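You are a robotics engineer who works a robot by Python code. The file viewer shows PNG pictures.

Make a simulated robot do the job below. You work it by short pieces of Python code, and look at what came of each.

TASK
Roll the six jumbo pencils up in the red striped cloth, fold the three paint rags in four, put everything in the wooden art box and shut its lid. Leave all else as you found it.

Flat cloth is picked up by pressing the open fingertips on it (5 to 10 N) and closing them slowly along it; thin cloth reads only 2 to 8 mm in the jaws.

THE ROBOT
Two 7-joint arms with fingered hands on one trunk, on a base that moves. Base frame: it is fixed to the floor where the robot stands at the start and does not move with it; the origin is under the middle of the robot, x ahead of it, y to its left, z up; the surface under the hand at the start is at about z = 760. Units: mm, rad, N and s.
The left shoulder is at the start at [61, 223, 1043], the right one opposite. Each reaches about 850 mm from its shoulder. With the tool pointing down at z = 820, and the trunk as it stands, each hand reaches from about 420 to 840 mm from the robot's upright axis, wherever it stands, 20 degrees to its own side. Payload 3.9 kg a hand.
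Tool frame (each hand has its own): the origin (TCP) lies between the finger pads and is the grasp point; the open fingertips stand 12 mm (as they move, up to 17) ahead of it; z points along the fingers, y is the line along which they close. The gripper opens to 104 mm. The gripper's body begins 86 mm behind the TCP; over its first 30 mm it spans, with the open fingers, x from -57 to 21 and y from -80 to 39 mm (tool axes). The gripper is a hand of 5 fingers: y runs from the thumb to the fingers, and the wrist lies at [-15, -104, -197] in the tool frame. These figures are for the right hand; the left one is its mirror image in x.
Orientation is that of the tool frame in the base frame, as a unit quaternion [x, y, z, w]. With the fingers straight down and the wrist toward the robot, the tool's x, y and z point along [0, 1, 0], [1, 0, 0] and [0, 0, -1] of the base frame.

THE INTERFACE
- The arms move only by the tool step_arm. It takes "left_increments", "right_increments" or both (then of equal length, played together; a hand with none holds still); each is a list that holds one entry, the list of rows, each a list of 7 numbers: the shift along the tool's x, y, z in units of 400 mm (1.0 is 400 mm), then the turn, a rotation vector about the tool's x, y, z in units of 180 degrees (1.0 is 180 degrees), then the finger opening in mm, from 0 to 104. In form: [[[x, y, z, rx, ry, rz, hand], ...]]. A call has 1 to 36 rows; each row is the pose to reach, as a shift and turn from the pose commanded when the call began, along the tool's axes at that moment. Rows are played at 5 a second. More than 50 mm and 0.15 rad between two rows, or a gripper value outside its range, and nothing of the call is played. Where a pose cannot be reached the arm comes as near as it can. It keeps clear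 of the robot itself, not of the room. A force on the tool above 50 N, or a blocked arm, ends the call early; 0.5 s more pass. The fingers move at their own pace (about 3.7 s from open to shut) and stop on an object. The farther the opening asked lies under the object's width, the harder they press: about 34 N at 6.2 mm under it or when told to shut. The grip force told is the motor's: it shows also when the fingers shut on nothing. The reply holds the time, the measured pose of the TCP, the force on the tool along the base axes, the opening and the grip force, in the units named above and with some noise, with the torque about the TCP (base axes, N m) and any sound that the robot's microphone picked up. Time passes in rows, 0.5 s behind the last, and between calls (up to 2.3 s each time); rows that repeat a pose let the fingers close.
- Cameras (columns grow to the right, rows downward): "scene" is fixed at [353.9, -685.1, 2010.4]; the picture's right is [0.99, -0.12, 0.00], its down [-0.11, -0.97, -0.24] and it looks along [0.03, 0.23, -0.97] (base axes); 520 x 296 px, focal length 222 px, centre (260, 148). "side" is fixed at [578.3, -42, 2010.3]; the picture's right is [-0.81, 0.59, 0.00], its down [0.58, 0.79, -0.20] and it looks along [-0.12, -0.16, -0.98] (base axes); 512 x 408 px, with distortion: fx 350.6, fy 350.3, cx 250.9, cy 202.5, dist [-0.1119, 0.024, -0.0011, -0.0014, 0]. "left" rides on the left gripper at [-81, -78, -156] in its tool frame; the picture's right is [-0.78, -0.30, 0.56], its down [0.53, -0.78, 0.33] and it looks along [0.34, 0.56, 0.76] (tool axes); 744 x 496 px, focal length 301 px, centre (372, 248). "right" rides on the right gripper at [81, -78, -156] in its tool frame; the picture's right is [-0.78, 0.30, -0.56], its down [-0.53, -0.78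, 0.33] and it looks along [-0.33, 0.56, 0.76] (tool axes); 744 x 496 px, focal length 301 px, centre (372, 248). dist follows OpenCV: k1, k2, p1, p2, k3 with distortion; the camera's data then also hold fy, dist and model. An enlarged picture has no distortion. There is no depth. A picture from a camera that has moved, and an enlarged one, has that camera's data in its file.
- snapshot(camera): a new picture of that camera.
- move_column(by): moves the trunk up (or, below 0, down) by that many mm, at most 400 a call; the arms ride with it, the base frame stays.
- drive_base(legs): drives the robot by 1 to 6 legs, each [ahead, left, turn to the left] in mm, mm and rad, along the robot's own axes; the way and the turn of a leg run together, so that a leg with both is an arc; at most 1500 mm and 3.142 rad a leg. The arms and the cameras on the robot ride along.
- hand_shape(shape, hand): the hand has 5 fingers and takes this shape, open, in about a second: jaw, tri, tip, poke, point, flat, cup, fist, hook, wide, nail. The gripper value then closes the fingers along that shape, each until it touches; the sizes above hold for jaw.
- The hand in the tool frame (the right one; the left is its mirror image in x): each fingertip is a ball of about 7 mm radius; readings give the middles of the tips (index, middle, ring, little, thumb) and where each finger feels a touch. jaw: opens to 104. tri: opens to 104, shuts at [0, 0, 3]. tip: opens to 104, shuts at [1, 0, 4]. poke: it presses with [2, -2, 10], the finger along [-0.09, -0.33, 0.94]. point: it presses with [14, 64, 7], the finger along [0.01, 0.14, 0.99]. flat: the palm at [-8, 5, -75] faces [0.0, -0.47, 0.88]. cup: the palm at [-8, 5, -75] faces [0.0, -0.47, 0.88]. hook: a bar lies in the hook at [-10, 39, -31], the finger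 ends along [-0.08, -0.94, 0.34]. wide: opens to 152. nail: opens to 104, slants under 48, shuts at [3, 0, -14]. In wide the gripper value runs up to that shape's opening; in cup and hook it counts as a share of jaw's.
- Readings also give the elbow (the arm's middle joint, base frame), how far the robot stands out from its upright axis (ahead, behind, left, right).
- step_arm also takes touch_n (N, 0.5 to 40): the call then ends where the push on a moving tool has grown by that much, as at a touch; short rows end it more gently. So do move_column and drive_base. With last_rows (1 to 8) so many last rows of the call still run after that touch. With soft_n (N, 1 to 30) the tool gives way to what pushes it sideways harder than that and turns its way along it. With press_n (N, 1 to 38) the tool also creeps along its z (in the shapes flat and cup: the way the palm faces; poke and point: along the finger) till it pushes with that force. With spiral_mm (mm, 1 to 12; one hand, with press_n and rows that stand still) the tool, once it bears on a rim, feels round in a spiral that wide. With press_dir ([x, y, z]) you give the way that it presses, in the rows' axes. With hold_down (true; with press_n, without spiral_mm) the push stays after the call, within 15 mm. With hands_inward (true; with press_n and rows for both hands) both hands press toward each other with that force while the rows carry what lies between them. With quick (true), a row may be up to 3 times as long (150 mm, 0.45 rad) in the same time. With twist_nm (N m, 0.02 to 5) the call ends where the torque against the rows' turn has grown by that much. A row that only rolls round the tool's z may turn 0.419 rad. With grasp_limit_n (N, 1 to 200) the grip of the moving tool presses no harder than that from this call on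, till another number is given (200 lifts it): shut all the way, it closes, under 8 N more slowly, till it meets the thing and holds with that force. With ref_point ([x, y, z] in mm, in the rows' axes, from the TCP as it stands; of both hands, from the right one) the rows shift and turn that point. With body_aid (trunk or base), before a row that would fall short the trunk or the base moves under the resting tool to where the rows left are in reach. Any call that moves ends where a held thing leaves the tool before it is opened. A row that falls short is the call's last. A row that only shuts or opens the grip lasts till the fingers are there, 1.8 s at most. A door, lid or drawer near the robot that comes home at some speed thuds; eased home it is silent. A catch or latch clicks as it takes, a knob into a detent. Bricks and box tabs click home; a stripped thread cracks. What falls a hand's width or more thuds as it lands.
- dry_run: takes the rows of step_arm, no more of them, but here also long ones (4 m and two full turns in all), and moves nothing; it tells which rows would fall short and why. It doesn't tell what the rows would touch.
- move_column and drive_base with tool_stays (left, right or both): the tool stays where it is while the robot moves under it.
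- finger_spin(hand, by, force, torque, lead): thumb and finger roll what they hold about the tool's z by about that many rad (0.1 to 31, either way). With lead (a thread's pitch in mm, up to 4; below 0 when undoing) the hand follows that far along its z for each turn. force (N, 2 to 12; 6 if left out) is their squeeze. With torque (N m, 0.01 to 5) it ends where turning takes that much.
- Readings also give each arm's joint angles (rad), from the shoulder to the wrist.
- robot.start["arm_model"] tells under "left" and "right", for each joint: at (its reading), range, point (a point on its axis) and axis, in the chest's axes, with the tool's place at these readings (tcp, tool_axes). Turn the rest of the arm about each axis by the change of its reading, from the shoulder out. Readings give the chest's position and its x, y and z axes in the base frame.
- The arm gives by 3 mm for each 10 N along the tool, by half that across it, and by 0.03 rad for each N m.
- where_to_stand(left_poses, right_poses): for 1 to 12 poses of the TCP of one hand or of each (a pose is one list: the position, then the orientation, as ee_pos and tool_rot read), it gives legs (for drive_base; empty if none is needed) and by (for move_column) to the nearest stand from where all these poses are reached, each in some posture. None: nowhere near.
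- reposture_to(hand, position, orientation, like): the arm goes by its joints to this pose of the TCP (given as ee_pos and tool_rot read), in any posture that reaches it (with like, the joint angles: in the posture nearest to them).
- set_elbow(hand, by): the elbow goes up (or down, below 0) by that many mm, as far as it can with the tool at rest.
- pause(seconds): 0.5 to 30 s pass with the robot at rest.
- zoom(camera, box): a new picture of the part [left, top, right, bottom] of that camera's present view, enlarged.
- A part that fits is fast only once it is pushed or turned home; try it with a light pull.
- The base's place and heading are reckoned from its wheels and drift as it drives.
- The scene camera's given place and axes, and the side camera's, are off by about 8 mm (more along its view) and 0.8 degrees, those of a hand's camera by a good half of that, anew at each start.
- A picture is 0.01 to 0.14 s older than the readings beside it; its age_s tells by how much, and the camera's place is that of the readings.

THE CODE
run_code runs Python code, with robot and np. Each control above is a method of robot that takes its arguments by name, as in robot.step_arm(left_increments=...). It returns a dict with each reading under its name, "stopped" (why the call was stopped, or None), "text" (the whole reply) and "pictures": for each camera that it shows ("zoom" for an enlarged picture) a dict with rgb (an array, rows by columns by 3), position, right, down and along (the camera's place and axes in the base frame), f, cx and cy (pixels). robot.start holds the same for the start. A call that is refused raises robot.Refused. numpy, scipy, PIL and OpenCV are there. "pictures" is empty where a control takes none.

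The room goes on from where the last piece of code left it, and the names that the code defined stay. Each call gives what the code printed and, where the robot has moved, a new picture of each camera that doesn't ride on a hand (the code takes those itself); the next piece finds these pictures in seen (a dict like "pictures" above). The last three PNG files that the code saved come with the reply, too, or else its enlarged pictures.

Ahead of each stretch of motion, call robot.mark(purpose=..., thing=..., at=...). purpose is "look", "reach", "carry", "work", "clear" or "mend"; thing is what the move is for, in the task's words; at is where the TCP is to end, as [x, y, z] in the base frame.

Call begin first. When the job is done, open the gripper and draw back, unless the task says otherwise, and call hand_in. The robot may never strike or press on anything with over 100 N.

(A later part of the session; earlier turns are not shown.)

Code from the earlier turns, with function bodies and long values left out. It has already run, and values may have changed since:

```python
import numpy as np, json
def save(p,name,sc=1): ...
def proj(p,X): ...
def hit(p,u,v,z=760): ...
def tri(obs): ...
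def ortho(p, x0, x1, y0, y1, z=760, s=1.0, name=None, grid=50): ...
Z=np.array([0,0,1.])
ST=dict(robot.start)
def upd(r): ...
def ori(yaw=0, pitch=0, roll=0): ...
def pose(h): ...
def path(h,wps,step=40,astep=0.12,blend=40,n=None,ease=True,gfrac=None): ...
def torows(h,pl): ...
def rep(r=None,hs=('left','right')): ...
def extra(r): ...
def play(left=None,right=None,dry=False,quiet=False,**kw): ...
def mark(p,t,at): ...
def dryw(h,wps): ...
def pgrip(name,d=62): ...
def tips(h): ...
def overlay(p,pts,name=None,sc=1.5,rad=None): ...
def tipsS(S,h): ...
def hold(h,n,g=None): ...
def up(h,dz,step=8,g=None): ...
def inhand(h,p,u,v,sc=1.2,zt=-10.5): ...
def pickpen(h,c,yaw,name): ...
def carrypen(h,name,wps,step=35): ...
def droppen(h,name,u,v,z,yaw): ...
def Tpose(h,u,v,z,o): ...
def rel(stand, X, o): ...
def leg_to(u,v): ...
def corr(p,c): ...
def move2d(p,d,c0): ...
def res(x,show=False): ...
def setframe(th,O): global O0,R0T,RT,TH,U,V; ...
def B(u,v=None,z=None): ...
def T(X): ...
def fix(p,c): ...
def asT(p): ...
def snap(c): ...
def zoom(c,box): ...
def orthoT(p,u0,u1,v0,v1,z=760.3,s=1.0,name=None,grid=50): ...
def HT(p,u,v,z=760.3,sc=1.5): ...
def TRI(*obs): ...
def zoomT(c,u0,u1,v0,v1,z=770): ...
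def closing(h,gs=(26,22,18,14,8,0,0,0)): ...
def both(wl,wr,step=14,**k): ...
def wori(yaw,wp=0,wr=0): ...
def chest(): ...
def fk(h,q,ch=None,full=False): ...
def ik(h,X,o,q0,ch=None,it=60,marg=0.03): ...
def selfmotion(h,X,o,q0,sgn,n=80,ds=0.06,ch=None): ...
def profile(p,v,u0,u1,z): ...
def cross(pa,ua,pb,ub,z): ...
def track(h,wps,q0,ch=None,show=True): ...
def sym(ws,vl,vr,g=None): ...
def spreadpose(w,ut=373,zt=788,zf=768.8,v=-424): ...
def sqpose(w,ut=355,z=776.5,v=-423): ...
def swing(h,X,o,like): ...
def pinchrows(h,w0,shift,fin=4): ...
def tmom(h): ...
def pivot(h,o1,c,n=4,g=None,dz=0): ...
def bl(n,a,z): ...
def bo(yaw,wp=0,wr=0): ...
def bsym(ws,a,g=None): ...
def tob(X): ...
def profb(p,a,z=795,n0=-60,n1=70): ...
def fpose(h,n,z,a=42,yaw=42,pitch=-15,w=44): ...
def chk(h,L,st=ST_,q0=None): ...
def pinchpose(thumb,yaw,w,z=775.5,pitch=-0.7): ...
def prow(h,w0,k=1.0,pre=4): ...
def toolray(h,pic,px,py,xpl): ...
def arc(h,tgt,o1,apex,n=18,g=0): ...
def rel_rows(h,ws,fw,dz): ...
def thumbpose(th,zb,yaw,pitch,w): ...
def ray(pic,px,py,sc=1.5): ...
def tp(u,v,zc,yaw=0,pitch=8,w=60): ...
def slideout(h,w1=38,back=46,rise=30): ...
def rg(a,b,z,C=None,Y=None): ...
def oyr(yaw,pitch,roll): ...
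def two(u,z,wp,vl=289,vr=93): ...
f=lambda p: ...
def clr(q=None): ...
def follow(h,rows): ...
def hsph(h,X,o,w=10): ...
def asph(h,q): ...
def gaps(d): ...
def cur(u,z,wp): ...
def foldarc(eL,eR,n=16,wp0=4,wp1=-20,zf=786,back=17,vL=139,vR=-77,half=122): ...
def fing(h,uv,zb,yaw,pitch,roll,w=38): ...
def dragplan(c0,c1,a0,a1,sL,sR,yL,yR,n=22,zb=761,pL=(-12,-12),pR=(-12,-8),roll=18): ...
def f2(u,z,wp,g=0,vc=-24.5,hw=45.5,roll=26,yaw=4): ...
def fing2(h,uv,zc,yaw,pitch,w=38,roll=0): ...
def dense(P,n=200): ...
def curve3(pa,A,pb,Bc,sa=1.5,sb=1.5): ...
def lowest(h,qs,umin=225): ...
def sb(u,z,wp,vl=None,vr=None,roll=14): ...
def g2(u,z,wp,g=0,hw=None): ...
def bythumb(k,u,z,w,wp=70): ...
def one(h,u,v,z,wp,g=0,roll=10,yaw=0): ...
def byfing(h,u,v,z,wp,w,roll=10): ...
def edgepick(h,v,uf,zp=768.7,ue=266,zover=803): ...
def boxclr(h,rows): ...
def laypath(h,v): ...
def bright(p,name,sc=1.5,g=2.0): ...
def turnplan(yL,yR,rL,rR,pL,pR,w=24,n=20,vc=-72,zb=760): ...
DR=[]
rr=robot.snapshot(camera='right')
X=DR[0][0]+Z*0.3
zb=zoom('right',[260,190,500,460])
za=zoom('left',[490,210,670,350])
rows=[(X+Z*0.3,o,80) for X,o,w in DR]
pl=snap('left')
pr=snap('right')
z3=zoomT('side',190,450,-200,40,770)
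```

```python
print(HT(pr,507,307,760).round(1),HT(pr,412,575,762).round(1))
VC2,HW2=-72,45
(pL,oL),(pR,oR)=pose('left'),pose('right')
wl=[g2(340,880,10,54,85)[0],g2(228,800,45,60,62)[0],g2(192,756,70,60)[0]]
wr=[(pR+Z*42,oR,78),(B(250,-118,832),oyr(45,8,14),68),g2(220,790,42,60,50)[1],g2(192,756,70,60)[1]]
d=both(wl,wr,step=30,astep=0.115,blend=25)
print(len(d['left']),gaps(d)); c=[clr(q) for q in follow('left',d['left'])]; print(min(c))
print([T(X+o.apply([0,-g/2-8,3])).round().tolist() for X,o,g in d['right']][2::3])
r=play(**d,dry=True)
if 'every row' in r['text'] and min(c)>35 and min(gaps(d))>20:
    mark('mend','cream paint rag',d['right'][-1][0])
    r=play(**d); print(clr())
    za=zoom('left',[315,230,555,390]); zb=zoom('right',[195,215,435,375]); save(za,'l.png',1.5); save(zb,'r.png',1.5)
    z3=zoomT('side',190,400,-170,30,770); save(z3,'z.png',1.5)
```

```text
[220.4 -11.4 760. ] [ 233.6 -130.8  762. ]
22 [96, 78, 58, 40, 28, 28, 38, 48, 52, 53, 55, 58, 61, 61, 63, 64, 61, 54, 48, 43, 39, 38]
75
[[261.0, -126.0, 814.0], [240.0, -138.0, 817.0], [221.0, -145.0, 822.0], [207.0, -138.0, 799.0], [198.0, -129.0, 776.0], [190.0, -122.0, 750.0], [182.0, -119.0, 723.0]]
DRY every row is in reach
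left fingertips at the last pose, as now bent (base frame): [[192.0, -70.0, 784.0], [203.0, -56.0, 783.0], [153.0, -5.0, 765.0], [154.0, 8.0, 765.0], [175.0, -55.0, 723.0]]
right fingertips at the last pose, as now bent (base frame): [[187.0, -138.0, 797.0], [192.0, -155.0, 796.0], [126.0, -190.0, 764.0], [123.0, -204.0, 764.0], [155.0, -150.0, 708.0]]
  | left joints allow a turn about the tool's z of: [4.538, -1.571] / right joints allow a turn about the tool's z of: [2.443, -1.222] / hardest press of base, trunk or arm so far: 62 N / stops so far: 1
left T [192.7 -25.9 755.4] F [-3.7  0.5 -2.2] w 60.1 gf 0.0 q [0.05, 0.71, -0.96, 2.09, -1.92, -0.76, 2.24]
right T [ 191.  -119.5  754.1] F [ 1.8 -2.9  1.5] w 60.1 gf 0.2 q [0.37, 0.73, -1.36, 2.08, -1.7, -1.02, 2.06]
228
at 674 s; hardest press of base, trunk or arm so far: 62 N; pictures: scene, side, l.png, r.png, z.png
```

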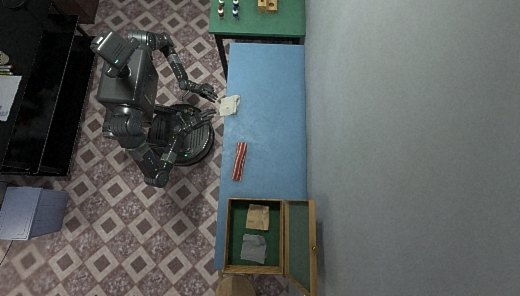

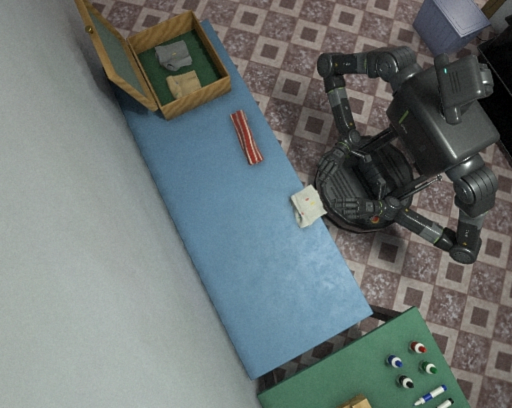

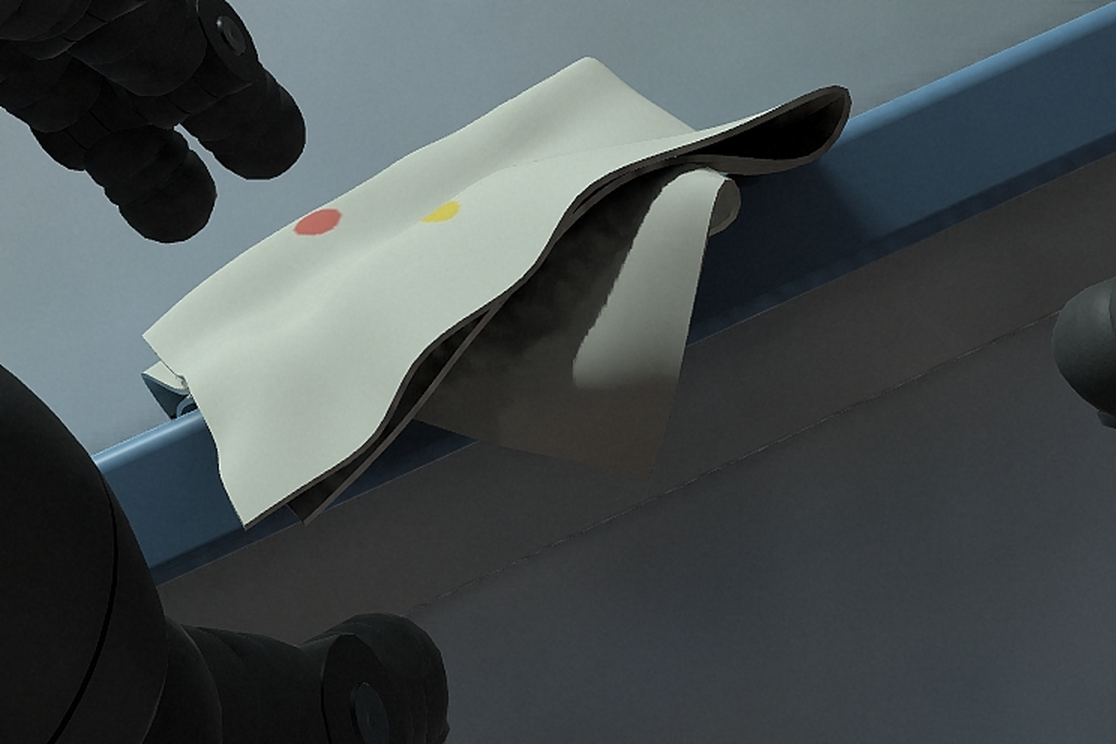

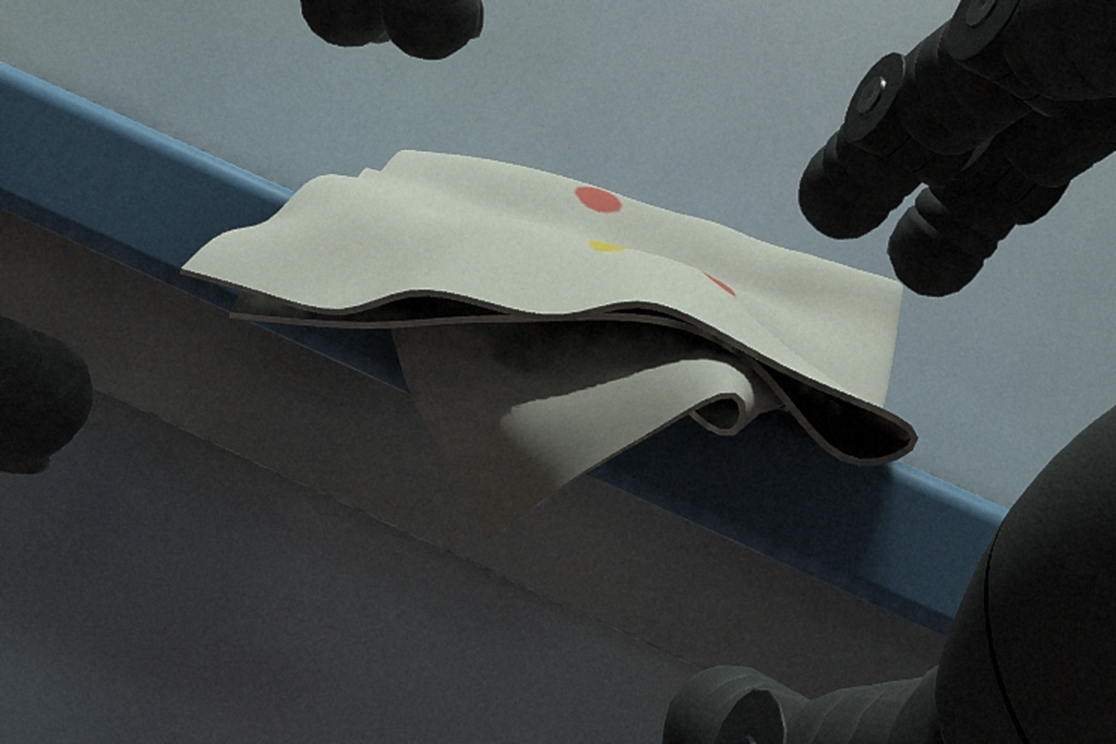

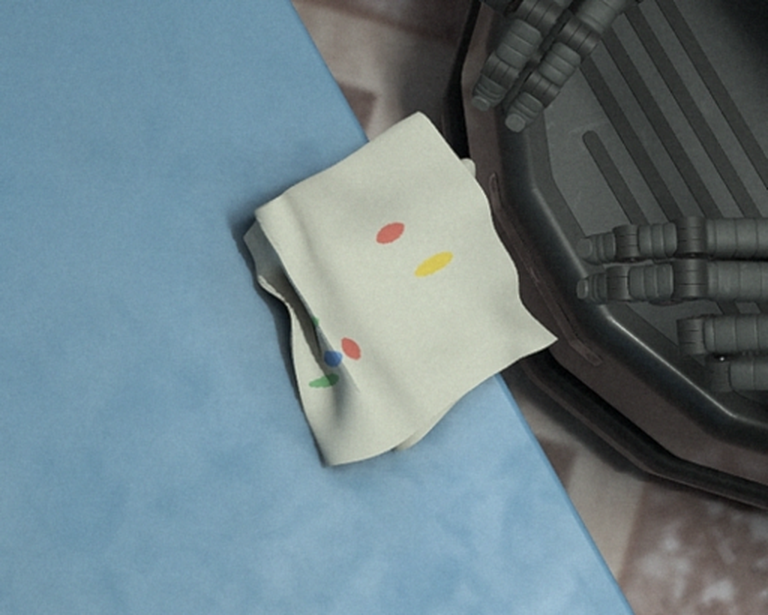

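```python
for nm,a,b in[('top corner',(246,527),(181,271)),('2nd corner',(307,524),(230,316)),('loop',(849,100),(915,440)),('loop bottom',(790,172),(860,463)),('low leg right loop',(737,200),(745,412)),('low leg tip',(652,476),(487,541)),('low leg left',(418,421),(396,330))]:
    print(nm,TRI((za,*a,1.5),(zb,*b,1.5)))
```

```text
top corner (array([224. , -15.1, 738.5]), [0.962578263351768, 0.96257826335186])
2nd corner (array([229.7, -23.4, 735.1]), [0.9536066692031673, 0.9536066692031501])
loop (array([ 238.5, -133.7,  761.8]), [0.28730240271134017, 0.2873024027112513])
loop bottom (array([ 260.3, -127.6,  755.6]), [0.3152340956206139, 0.31523409562066307])
low leg right loop (array([ 231.3, -106.1,  754.1]), [0.16632075760840836, 0.16632075760839565])
low leg tip (array([238.4, -75.9, 719.7]), [1.2708278605029393, 1.27082786050297])
low leg left (array([239.8, -45.9, 743. ]), [0.03562501716682866, 0.03562501716681819])
at 674 s; hardest press of base, trunk or arm so far: 62 N; pictures: none, as the robot has not moved
```

```python
VC2,HW2=-77.5,45.5
ap=both([bythumb(0,210,716,60),bythumb(0,244,717,60)],[bythumb(1,210,720,60),bythumb(1,249,721,60)],step=16)
TPL=[(54.5,244,720),(49,244,725),(43.5,244,730),(38,244,735),(32.5,244,740),(27,244,744),(21.5,243.5,748),(16,243,751),(10.5,243,753),(5,243,754),(0,243,754),(0,243,754),(0,243,754),(0,243,754)]
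TPR=[(54.5,249.5,724),(49,249.5,729),(43.5,249.5,734),(38,249.5,739),(32.5,249.5,743),(27,249,747),(21.5,248.5,750),(16,248.5,753),(10.5,248,755),(5,248,757),(0,248,757),(0,248,757),(0,248,757),(0,248,757)]
d=dict(left=ap['left']+[bythumb(0,u,z,w) for w,u,z in TPL],right=ap['right']+[bythumb(1,u,z,w) for w,u,z in TPR])
print(min(gaps(d)),T(d['left'][-1][0]),T(d['right'][-1][0]),[T(X+o.apply([0,-8,2.8])) for X,o,w in(d['left'][-1],d['right'][-1])])
r=play(**d,dry=True)
if 'every row' in r['text']:
    mark('mend','cream paint rag',d['right'][-1][0])
    r=play(**d,grasp_limit_n=15)
    za=zoom('left',[310,200,580,380]); zb=zoom('right',[180,200,450,380]); bright(za,'l.png',1.5,1.4); bright(zb,'r.png',1.5,1.4)
```

```text
36 [243.4 -31.3 762.4] [ 248.4 -123.7  765.4] [array([243., -32., 754.]), array([ 248., -123.,  757.])]
DRY every row is in reach
left fingertips at the last pose, as now bent (base frame): [[243.0, -83.0, 796.0], [253.0, -70.0, 794.0], [203.0, -17.0, 772.0], [203.0, -4.0, 772.0], [223.0, -67.0, 725.0]]
right fingertips at the last pose, as now bent (base frame): [[240.0, -151.0, 799.0], [245.0, -167.0, 798.0], [182.0, -203.0, 775.0], [179.0, -215.0, 775.0], [215.0, -161.0, 728.0]]
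  | left joints allow a turn about the tool's z of: [4.712, -1.571] / right joints allow a turn about the tool's z of: [2.443, -4.712] / hardest press of base, trunk or arm so far: 62 N / stops so far: 1
left T [242.6 -32.2 764.7] F [-5.  -2.7  4.7] w 0.0 gf 14.7 q [0.16, 0.64, -0.91, 2.03, -1.83, -0.68, 2.23]
right T [ 247.8 -123.2  765.8] F [ 1.5 -1.2  3.7] w 0.0 gf 15.8 q [0.46, 0.71, -1.28, 2.02, -1.6, -0.93, 2.11]
at 678 s; hardest press of base, trunk or arm so far: 62 N; pictures: scene, side, l.png, r.png
```

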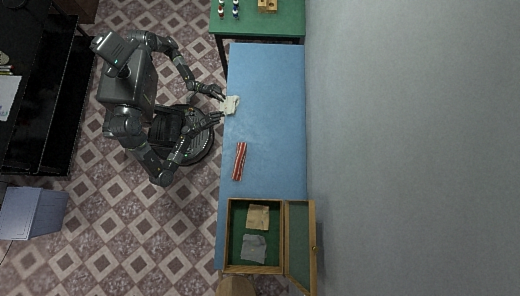

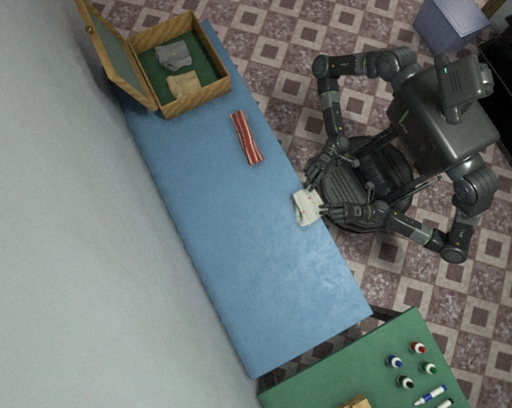

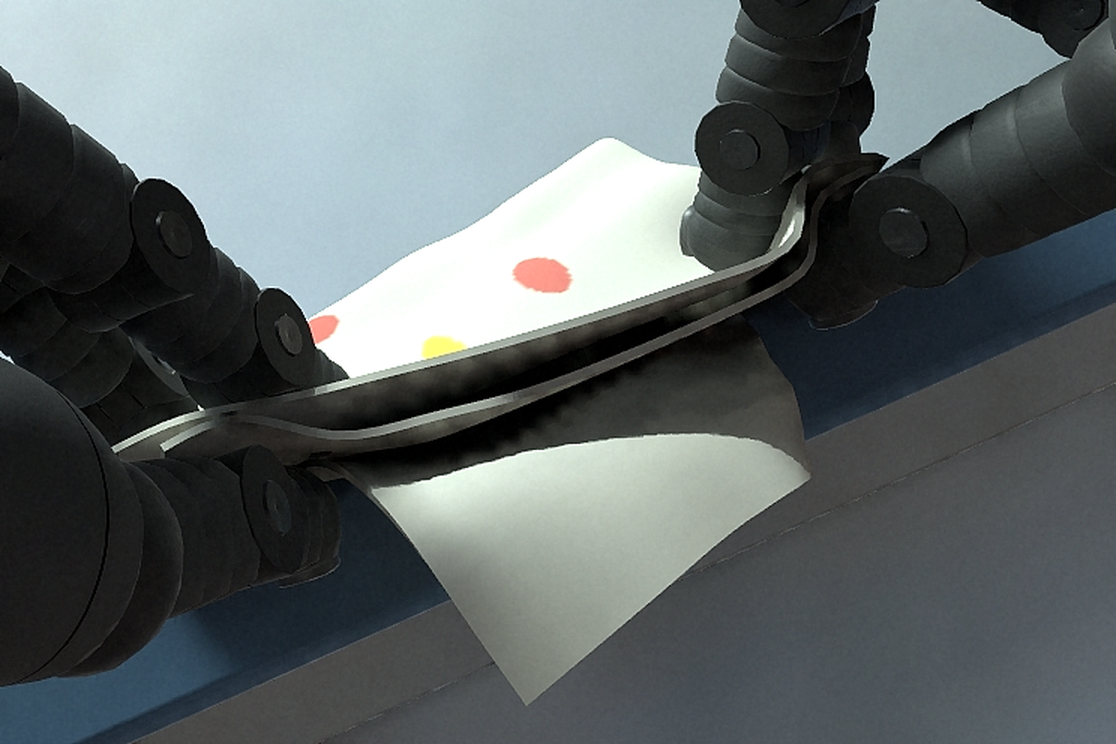

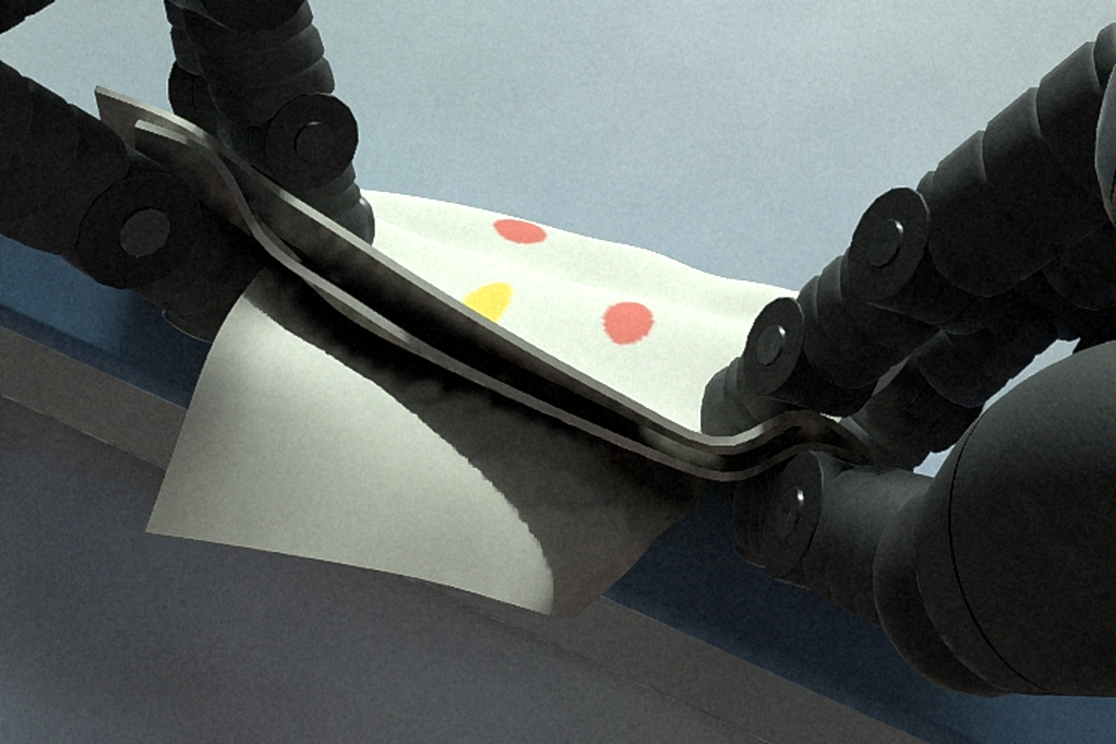

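```python
(pL,oL),(pR,oR)=pose('left'),pose('right')
W=[g2(247,782,66),g2(258,820,45),g2(285,875,18),g2(305,915,8)]
d=both([w[0] for w in W],[w[1] for w in W],step=15,astep=0.085,blend=15)
print(len(d['left']),min(gaps(d)),min(clr(q) for q in follow('left',d['left'])))
r=play(**d,dry=True)
if 'every row' in r['text']:
    mark('mend','cream paint rag',d['right'][-1][0])
    r=play(**d)
    pl=snap('left'); pr=snap('right'); save(pl,'l.png',1.5); save(pr,'r.png',1.5)
    z3=zoomT('scene',200,420,-180,30,840); save(z3,'z.png',1.5)
```

```text
16 39 66
DRY every row is in reach
left fingertips at the last pose, as now bent (base frame): [[300.0, -89.0, 912.0], [306.0, -70.0, 903.0], [294.0, -29.0, 953.0], [295.0, -17.0, 954.0], [289.0, -78.0, 906.0]]
right fingertips at the last pose, as now bent (base frame): [[286.0, -160.0, 915.0], [287.0, -180.0, 905.0], [266.0, -217.0, 956.0], [265.0, -229.0, 957.0], [276.0, -169.0, 909.0]]
  | left joints allow a turn about the tool's z of: [4.014, -1.745] / right joints allow a turn about the tool's z of: [1.745, -4.014] / hardest press of base, trunk or arm so far: 62 N / stops so far: 1
left T [307.2 -31.3 911.5] F [-1.7 -2.4 -0.1] w 0.0 gf 14.8 q [1.1, 0.57, -0.72, 2.2, 0.76, -1.52, 1.17]
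right T [ 306.2 -122.9  914.1] F [-0.3  0.2 -0.1] w 0.0 gf 15.2 q [1.28, 0.64, -0.94, 2.19, 0.8, -1.42, 1.34]
at 682 s; hardest press of base, trunk or arm so far: 62 N; pictures: scene, side, l.png, r.png, z.png
```

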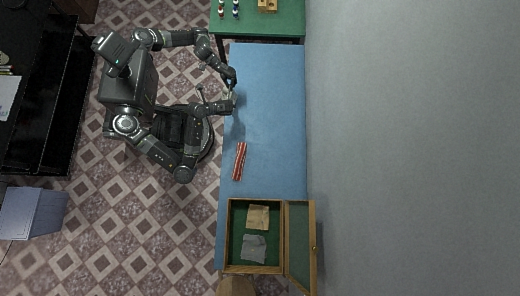

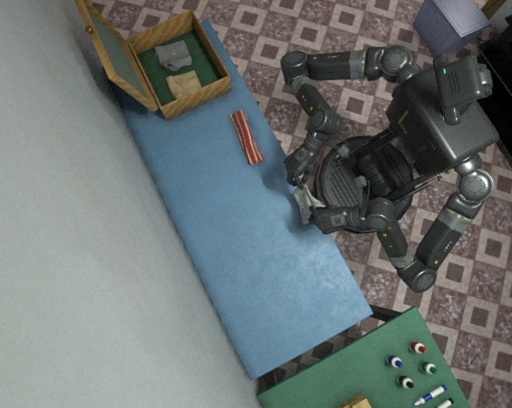

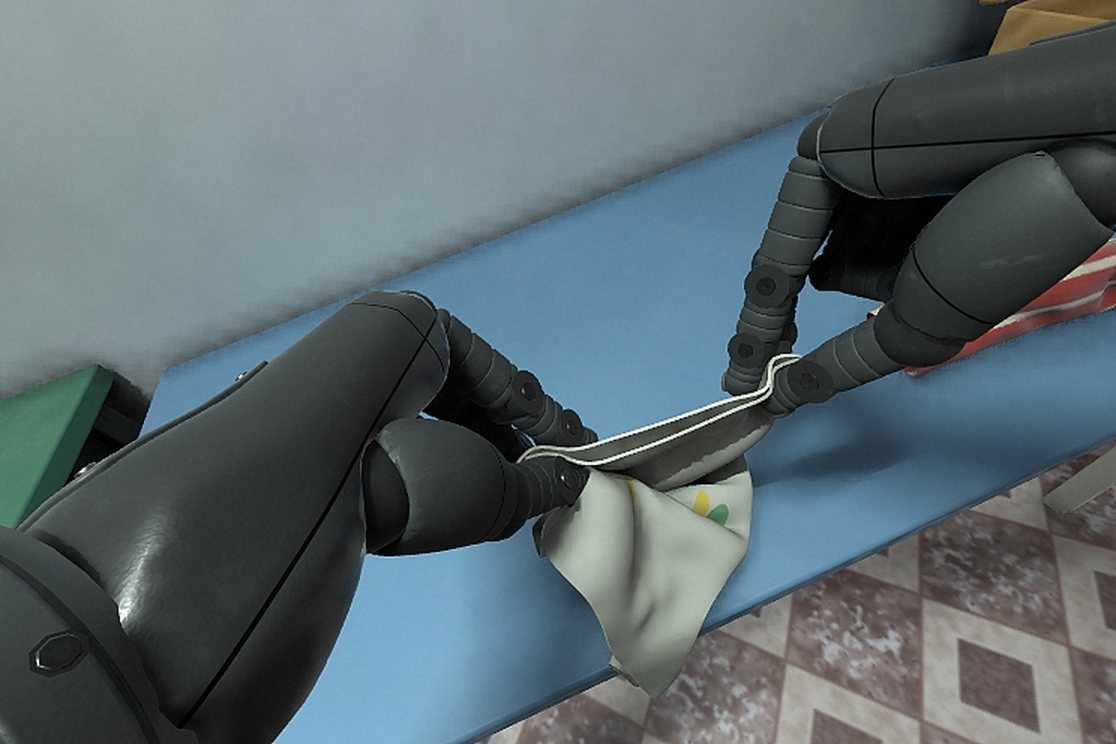

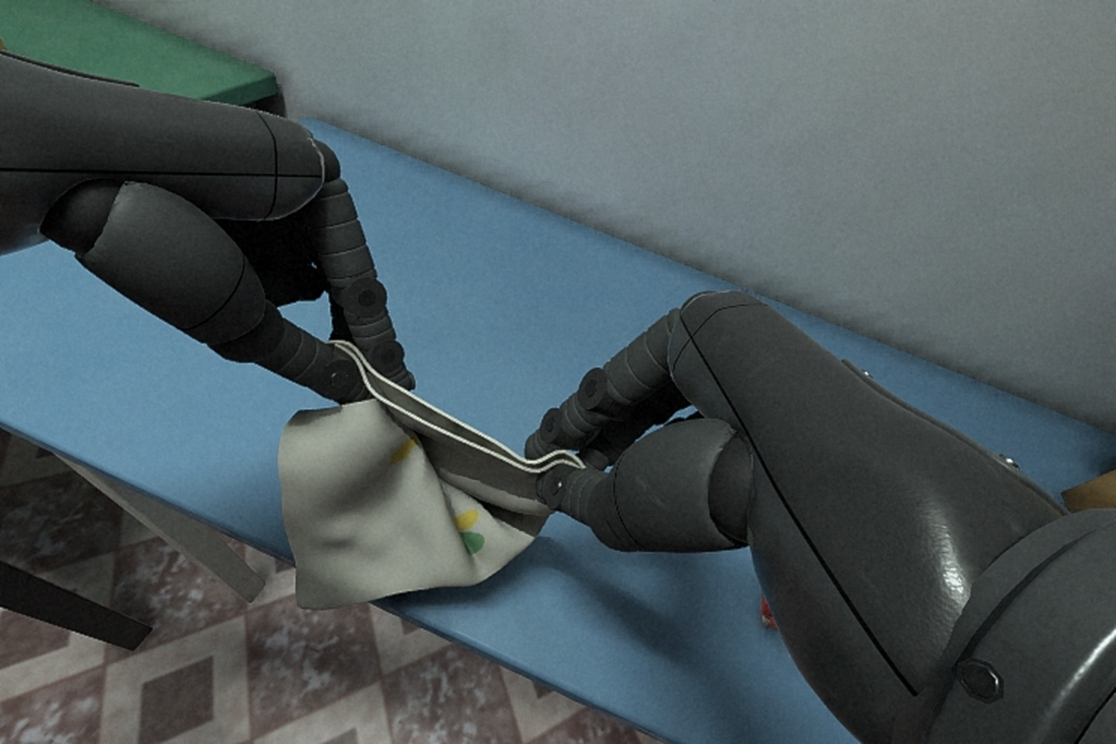

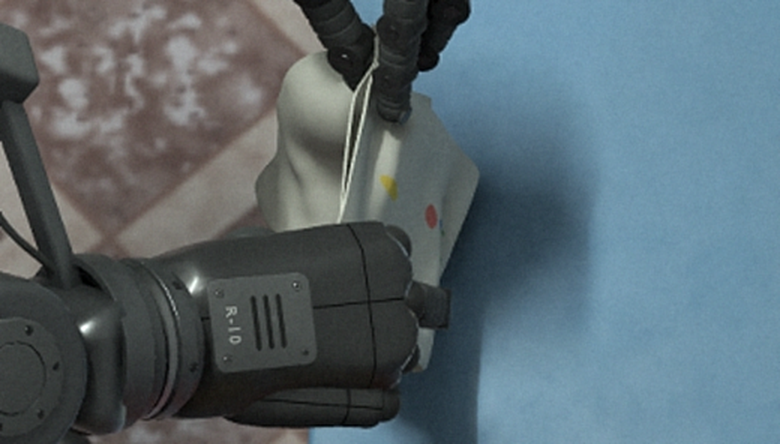

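```python
W=[g2(345,888,12),g2(345,862,20),g2(290,806,50),g2(243,770,72)]
d=both([w[0] for w in W],[w[1] for w in W],step=15,astep=0.09,blend=18)
print(len(d['left']),min(gaps(d)),min(clr(q) for q in follow('left',d['left'])))
print([round(min([T(s[:3])[2]-s[3] for s in hsph('left',*x) if T(s[:3])[0]+s[3]*0.5>260]+[999])) for x in d['left']])
r=play(**d,dry=True)
```

```text
17 39 66
[891, 884, 876, 866, 853, 842, 834, 825, 815, 805, 796, 787, 778, 770, 768, 999, 999]
DRY every row is in reach
left fingertips at the last pose, as now bent (base frame): [[231.0, -82.0, 775.0], [242.0, -61.0, 769.0], [194.0, -12.0, 784.0], [196.0, 1.0, 784.0], [233.0, -72.0, 764.0]]
right fingertips at the last pose, as now bent (base frame): [[222.0, -150.0, 772.0], [230.0, -171.0, 770.0], [168.0, -204.0, 784.0], [167.0, -217.0, 783.0], [222.0, -161.0, 762.0]]
at 682 s; hardest press of base, trunk or arm so far: 62 N; pictures: scene, side
```

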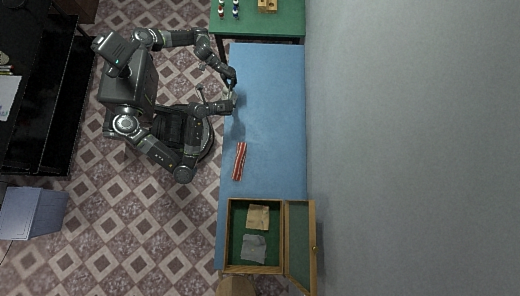

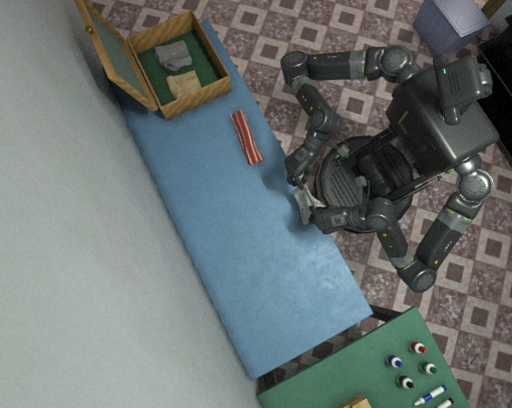

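```python
mark('mend','cream paint rag',d['right'][-1][0])
r=play(**d)
za=zoom('left',[300,190,600,420]); zb=zoom('right',[150,190,450,420]); bright(za,'l.png',1.5,1.4); bright(zb,'r.png',1.5,1.4)
z3=zoomT('side',190,400,-170,30,770); save(z3,'z.png',1.5)
```

```text
| left joints allow a turn about the tool's z of: [4.712, -1.047] / right joints allow a turn about the tool's z of: [2.094, -4.712] / hardest press of base, trunk or arm so far: 62 N / stops so far: 1
left T [242.2 -32.  771. ] F [-4.5 -0.1 -0.3] w 0.0 gf 15.3 q [0.02, 0.54, -0.72, 2.04, -2.04, -0.52, 2.34]
right T [ 242.8 -123.   770.1] F [ 2.1 -2.2  1.4] w 0.0 gf 15.4 q [0.32, 0.67, -1.11, 2.01, -1.74, -0.83, 2.15]
at 687 s; hardest press of base, trunk or arm so far: 62 N; pictures: scene, side, l.png, r.png, z.png
```

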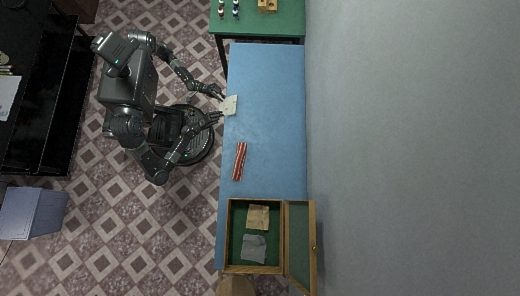

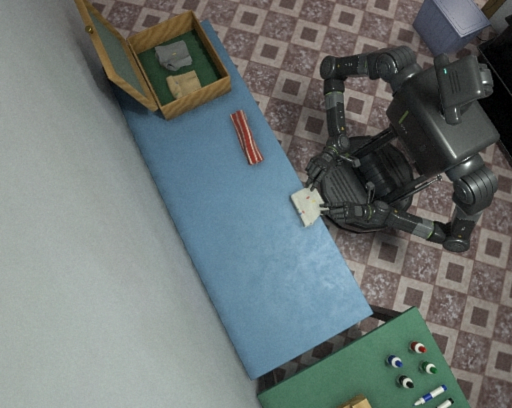

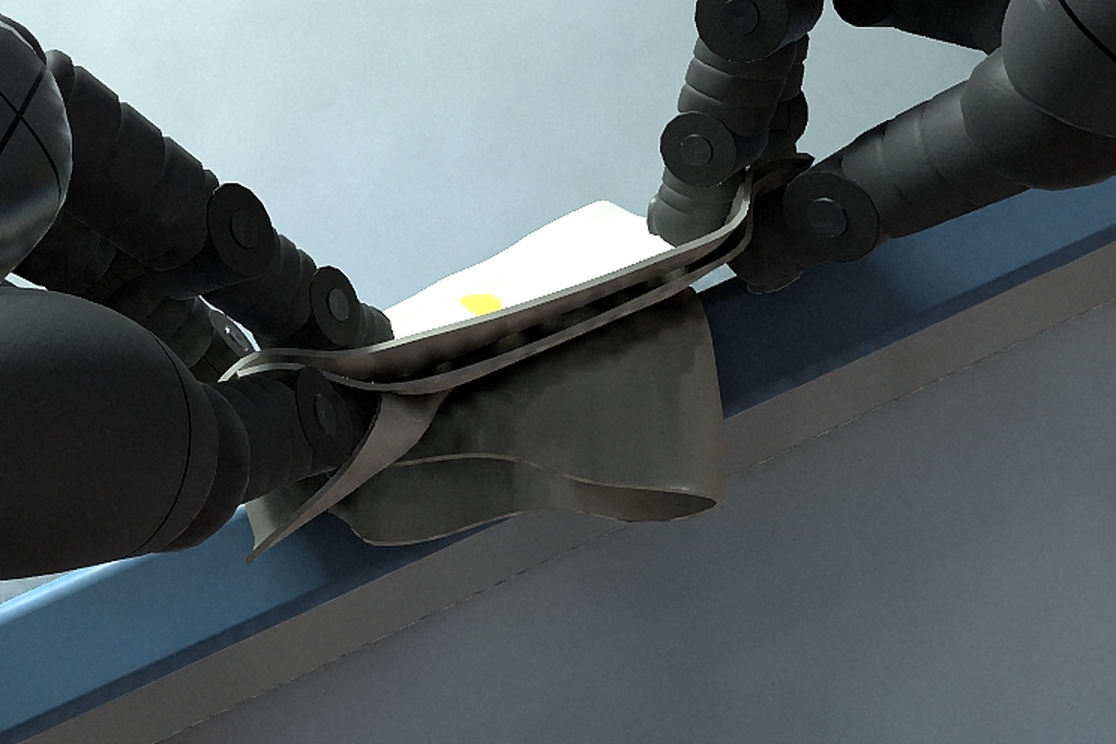

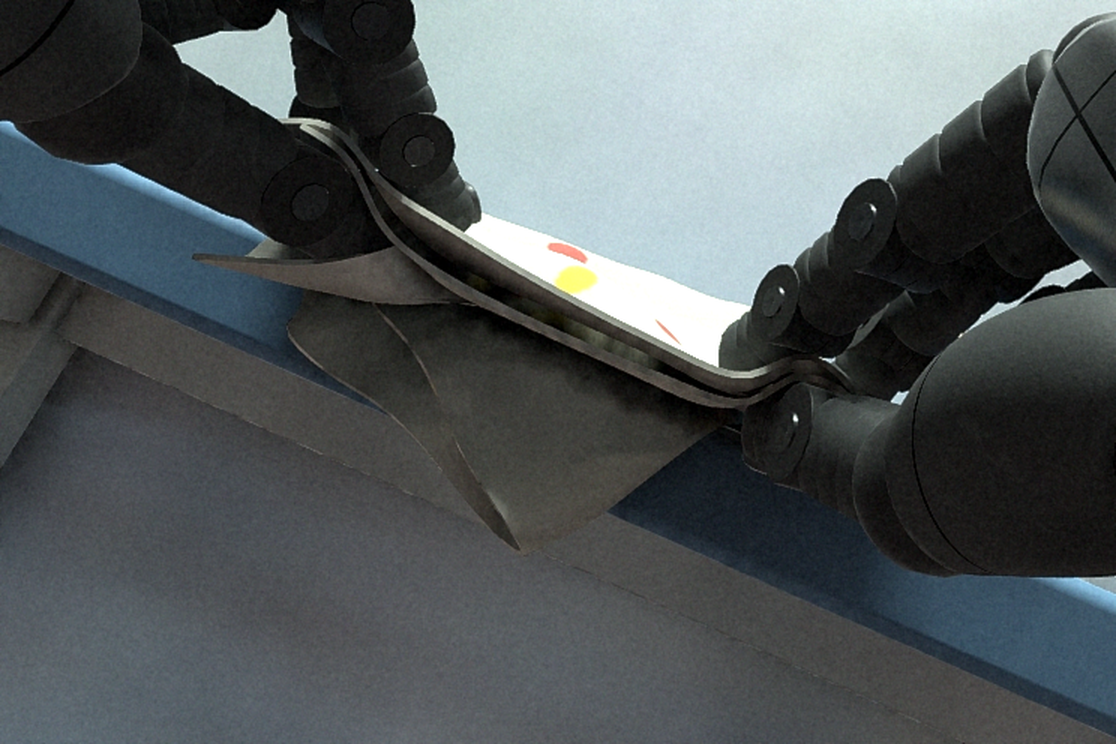

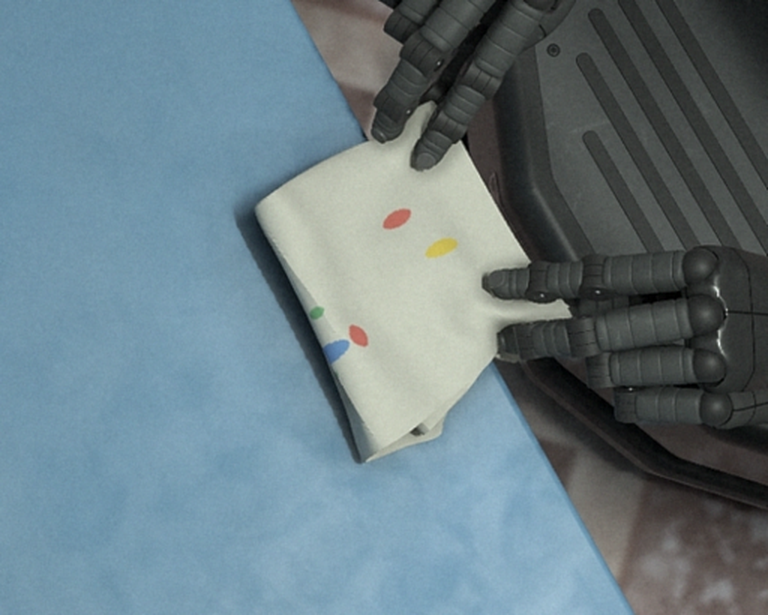

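```python
pl=snap('left'); pr=snap('right')
save(pl,'l.png',1.5); save(pr,'r.png',1.5)
```

```text
at 687 s; hardest press of base, trunk or arm so far: 62 N; pictures: l.png, r.png
```

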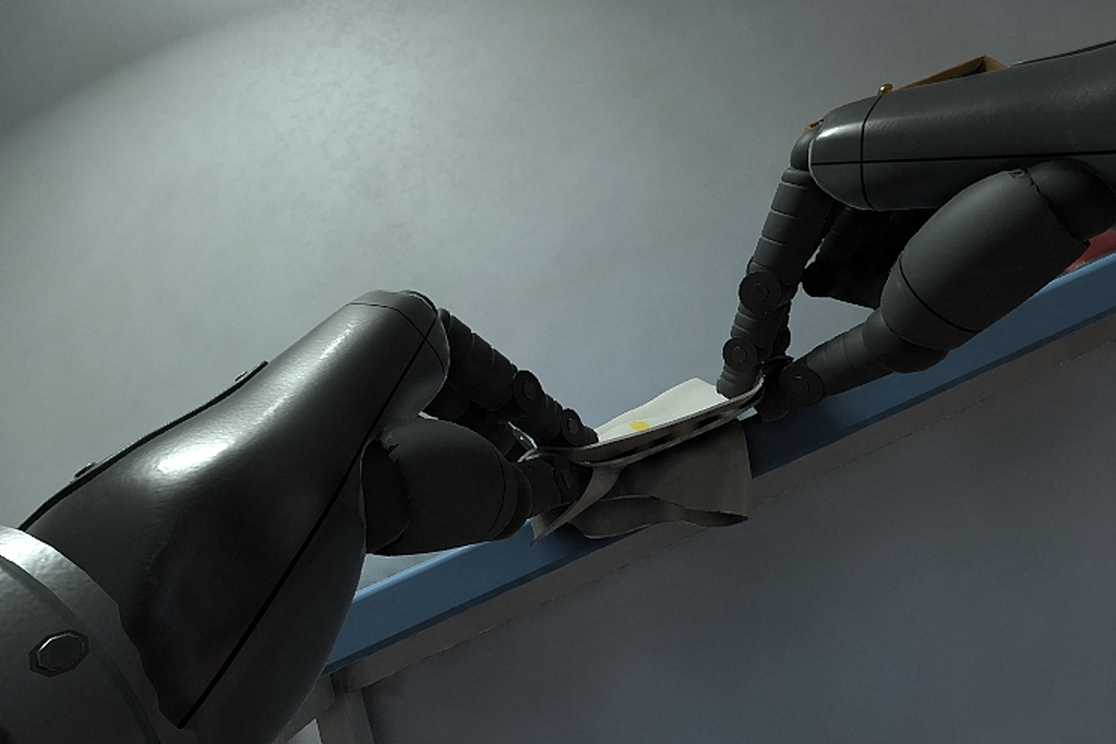

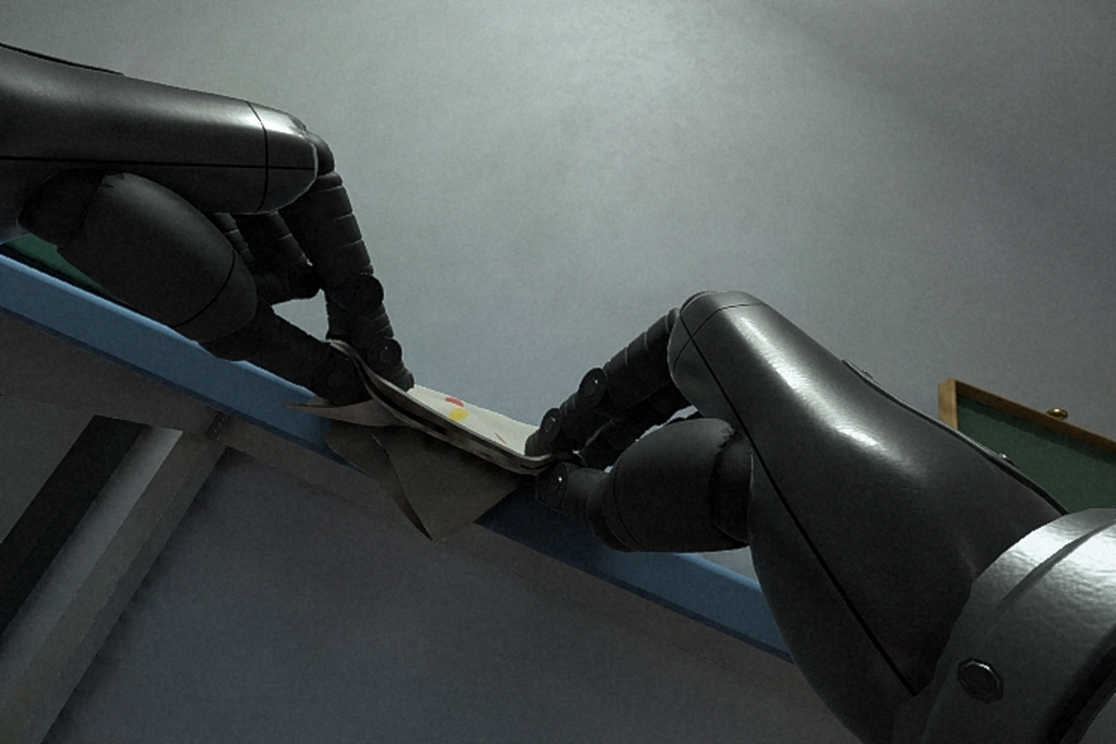

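```python
zl=zoom('left',[320,230,540,380]); zr=zoom('right',[170,210,390,370])
bright(zl,'zl.png',1.5,2.2); bright(zr,'zr.png',1.5,2.2)
zs=zoomT('side',180,420,-200,40); save(zs,'zs.png',1.5)
rep()
print(zl['rgb'].shape)
for k in ST: 
    if 'tip' in k or 'touch' in k: print(k,ST[k])
```

```text
left T [242.2 -32.  771. ] F [-4.5 -0.1 -0.3] w 0.0 gf 15.3 q [0.02, 0.54, -0.72, 2.04, -2.04, -0.52, 2.34]
right T [ 242.8 -123.   770.1] F [ 2.1 -2.2  1.4] w 0.0 gf 15.4 q [0.32, 0.67, -1.11, 2.01, -1.74, -0.83, 2.15]
(496, 744, 3)
left_fingertips [[-11.9, 5.7, 4.7], [12.6, -0.7, 2.6], [24.9, -4.7, -65.5], [37.0, -6.2, -71.6], [-1.1, -5.9, 4.5]]
right_fingertips [[9.7, 3.5, 4.4], [-12.5, 2.1, 4.8], [-25.5, -3.9, -64.8], [-36.5, -4.9, -70.4], [-1.1, -7.1, 3.6]]
left_touch [None, None, None, None, [-4.8, -40.0, 12.8]]
right_touch [[6.2, 9.7, 7.4], [-11.8, 9.8, 6.6], None, None, None]
at 687 s; hardest press of base, trunk or arm so far: 62 N; pictures: zl.png, zr.png, zs.png
```

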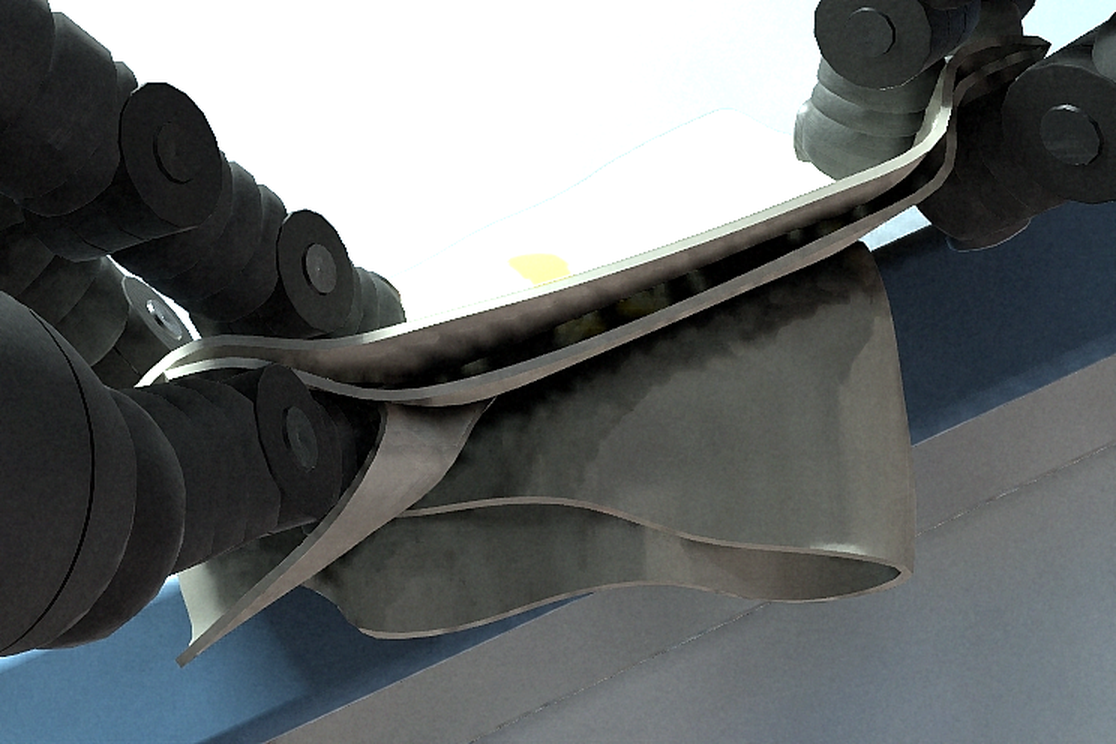

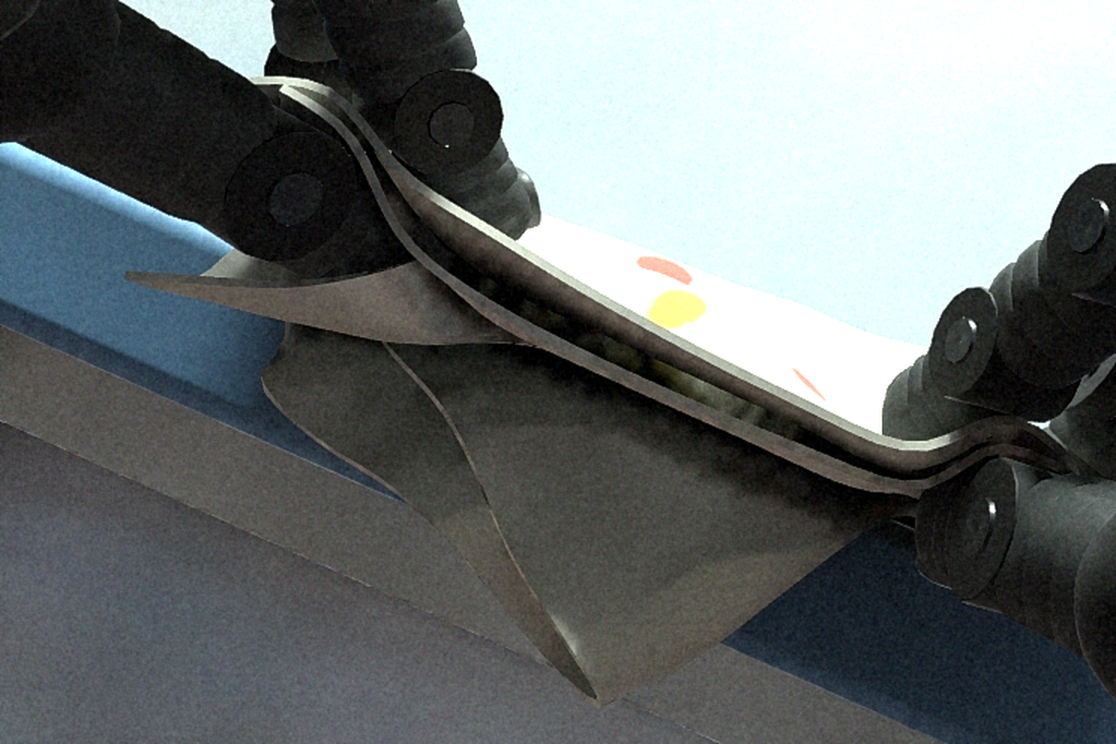

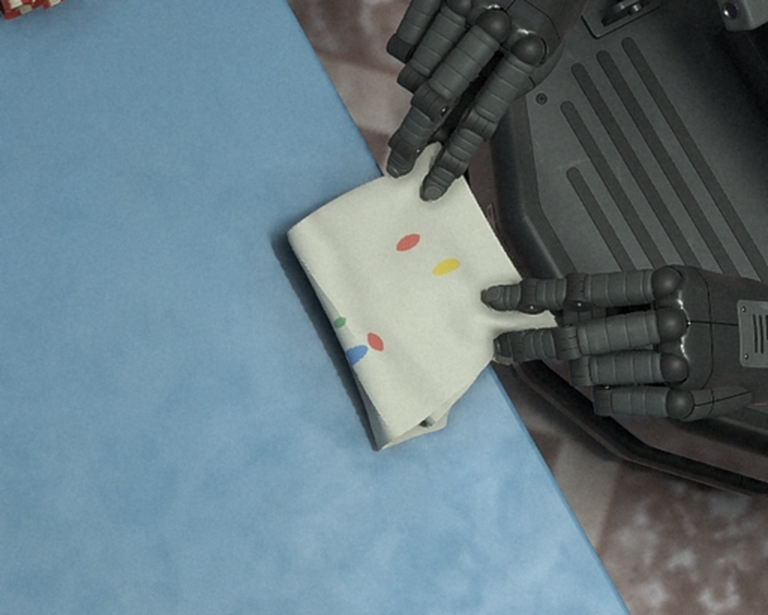

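```python
print('top corner',TRI((zl,140,385,1.5),(zr,250,78,1.5)))
print('2nd corner',TRI((zl,165,378,1.5),(zr,280,88,1.5)))
print('flap corner',TRI((zl,182,662,1.5),(zr,127,274,1.5)))
print('hanging crease corner',TRI((zl,908,572,1.5),(zr,598,700,1.5)))
print('lowest layer corner',TRI((zl,375,636,1.5),(zr,400,497,1.5)))
for h in('left','right'): print(h,[T(t) for t in tips(h)])
p,o=pose('left'); print([T(p+o.apply(a))-T(p) for a in np.eye(3)*10])
```

```text
top corner (array([219.2, -20.4, 776.1]), [1.2928989341672135, 1.2928989341670802])
2nd corner (array([221.8, -22.9, 776.4]), [0.9379361842032622, 0.9379361842031272])
flap corner (array([231.8, -12.6, 748.5]), [1.0979021867910848, 1.0979021867908767])
hanging crease corner (array([235.4, -90.1, 725.4]), [1.408190700379602, 1.4081907003796592])
lowest layer corner (array([302. , -33. , 734.3]), [4.21121267036379, 4.21121267036395])
left [array([242.8, -45.1, 775.9]), array([249.7, -21.8, 768.6]), array([196.4,  19.4, 784.8]), array([196.1,  33.1, 784.4]), array([243.7, -34.5, 764.1])]
right [array([ 243.3, -112.2,  772.9]), array([ 253. , -132. ,  769.7]), array([ 197.9, -174.6,  783.8]), array([ 197.7, -187. ,  783.7]), array([ 244.2, -122.9,  762.2])]
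[array([ 4.4,  9. , -0.8]), array([ 3.1, -0.7,  9.5]), array([ 8.4, -4.4, -3.1])]
at 687 s; hardest press of base, trunk or arm so far: 62 N; pictures: none, as the robot has not moved
```

```python
p,o=pose('left'); P_L0=(p.copy(),o)
rows=[(p+o.apply([0,-w/2*0.9,-b]),o,w) for w,b in zip([6,11.5,17,18,18],[0,1,4,7,8])]
mark('mend','cream paint rag',rows[-1][0])
r=play(left=rows)
zl=zoom('left',[320,230,540,380]); zr=zoom('right',[170,210,390,370])
bright(zl,'zl.png',1.5,2.2); bright(zr,'zr.png',1.5,2.2)
```

```text
| left joints allow a turn about the tool's z of: [4.538, -1.047] / hardest press of base, trunk or arm so far: 62 N / stops so far: 1
left T [233.5 -27.9 765.8] F [-3.3  0.5 -2.2] w 19.5 gf 0.2 q [0.01, 0.56, -0.74, 2.04, -2.06, -0.56, 2.36]
at 688 s; hardest press of base, trunk or arm so far: 62 N; pictures: scene, side, zl.png, zr.png
```

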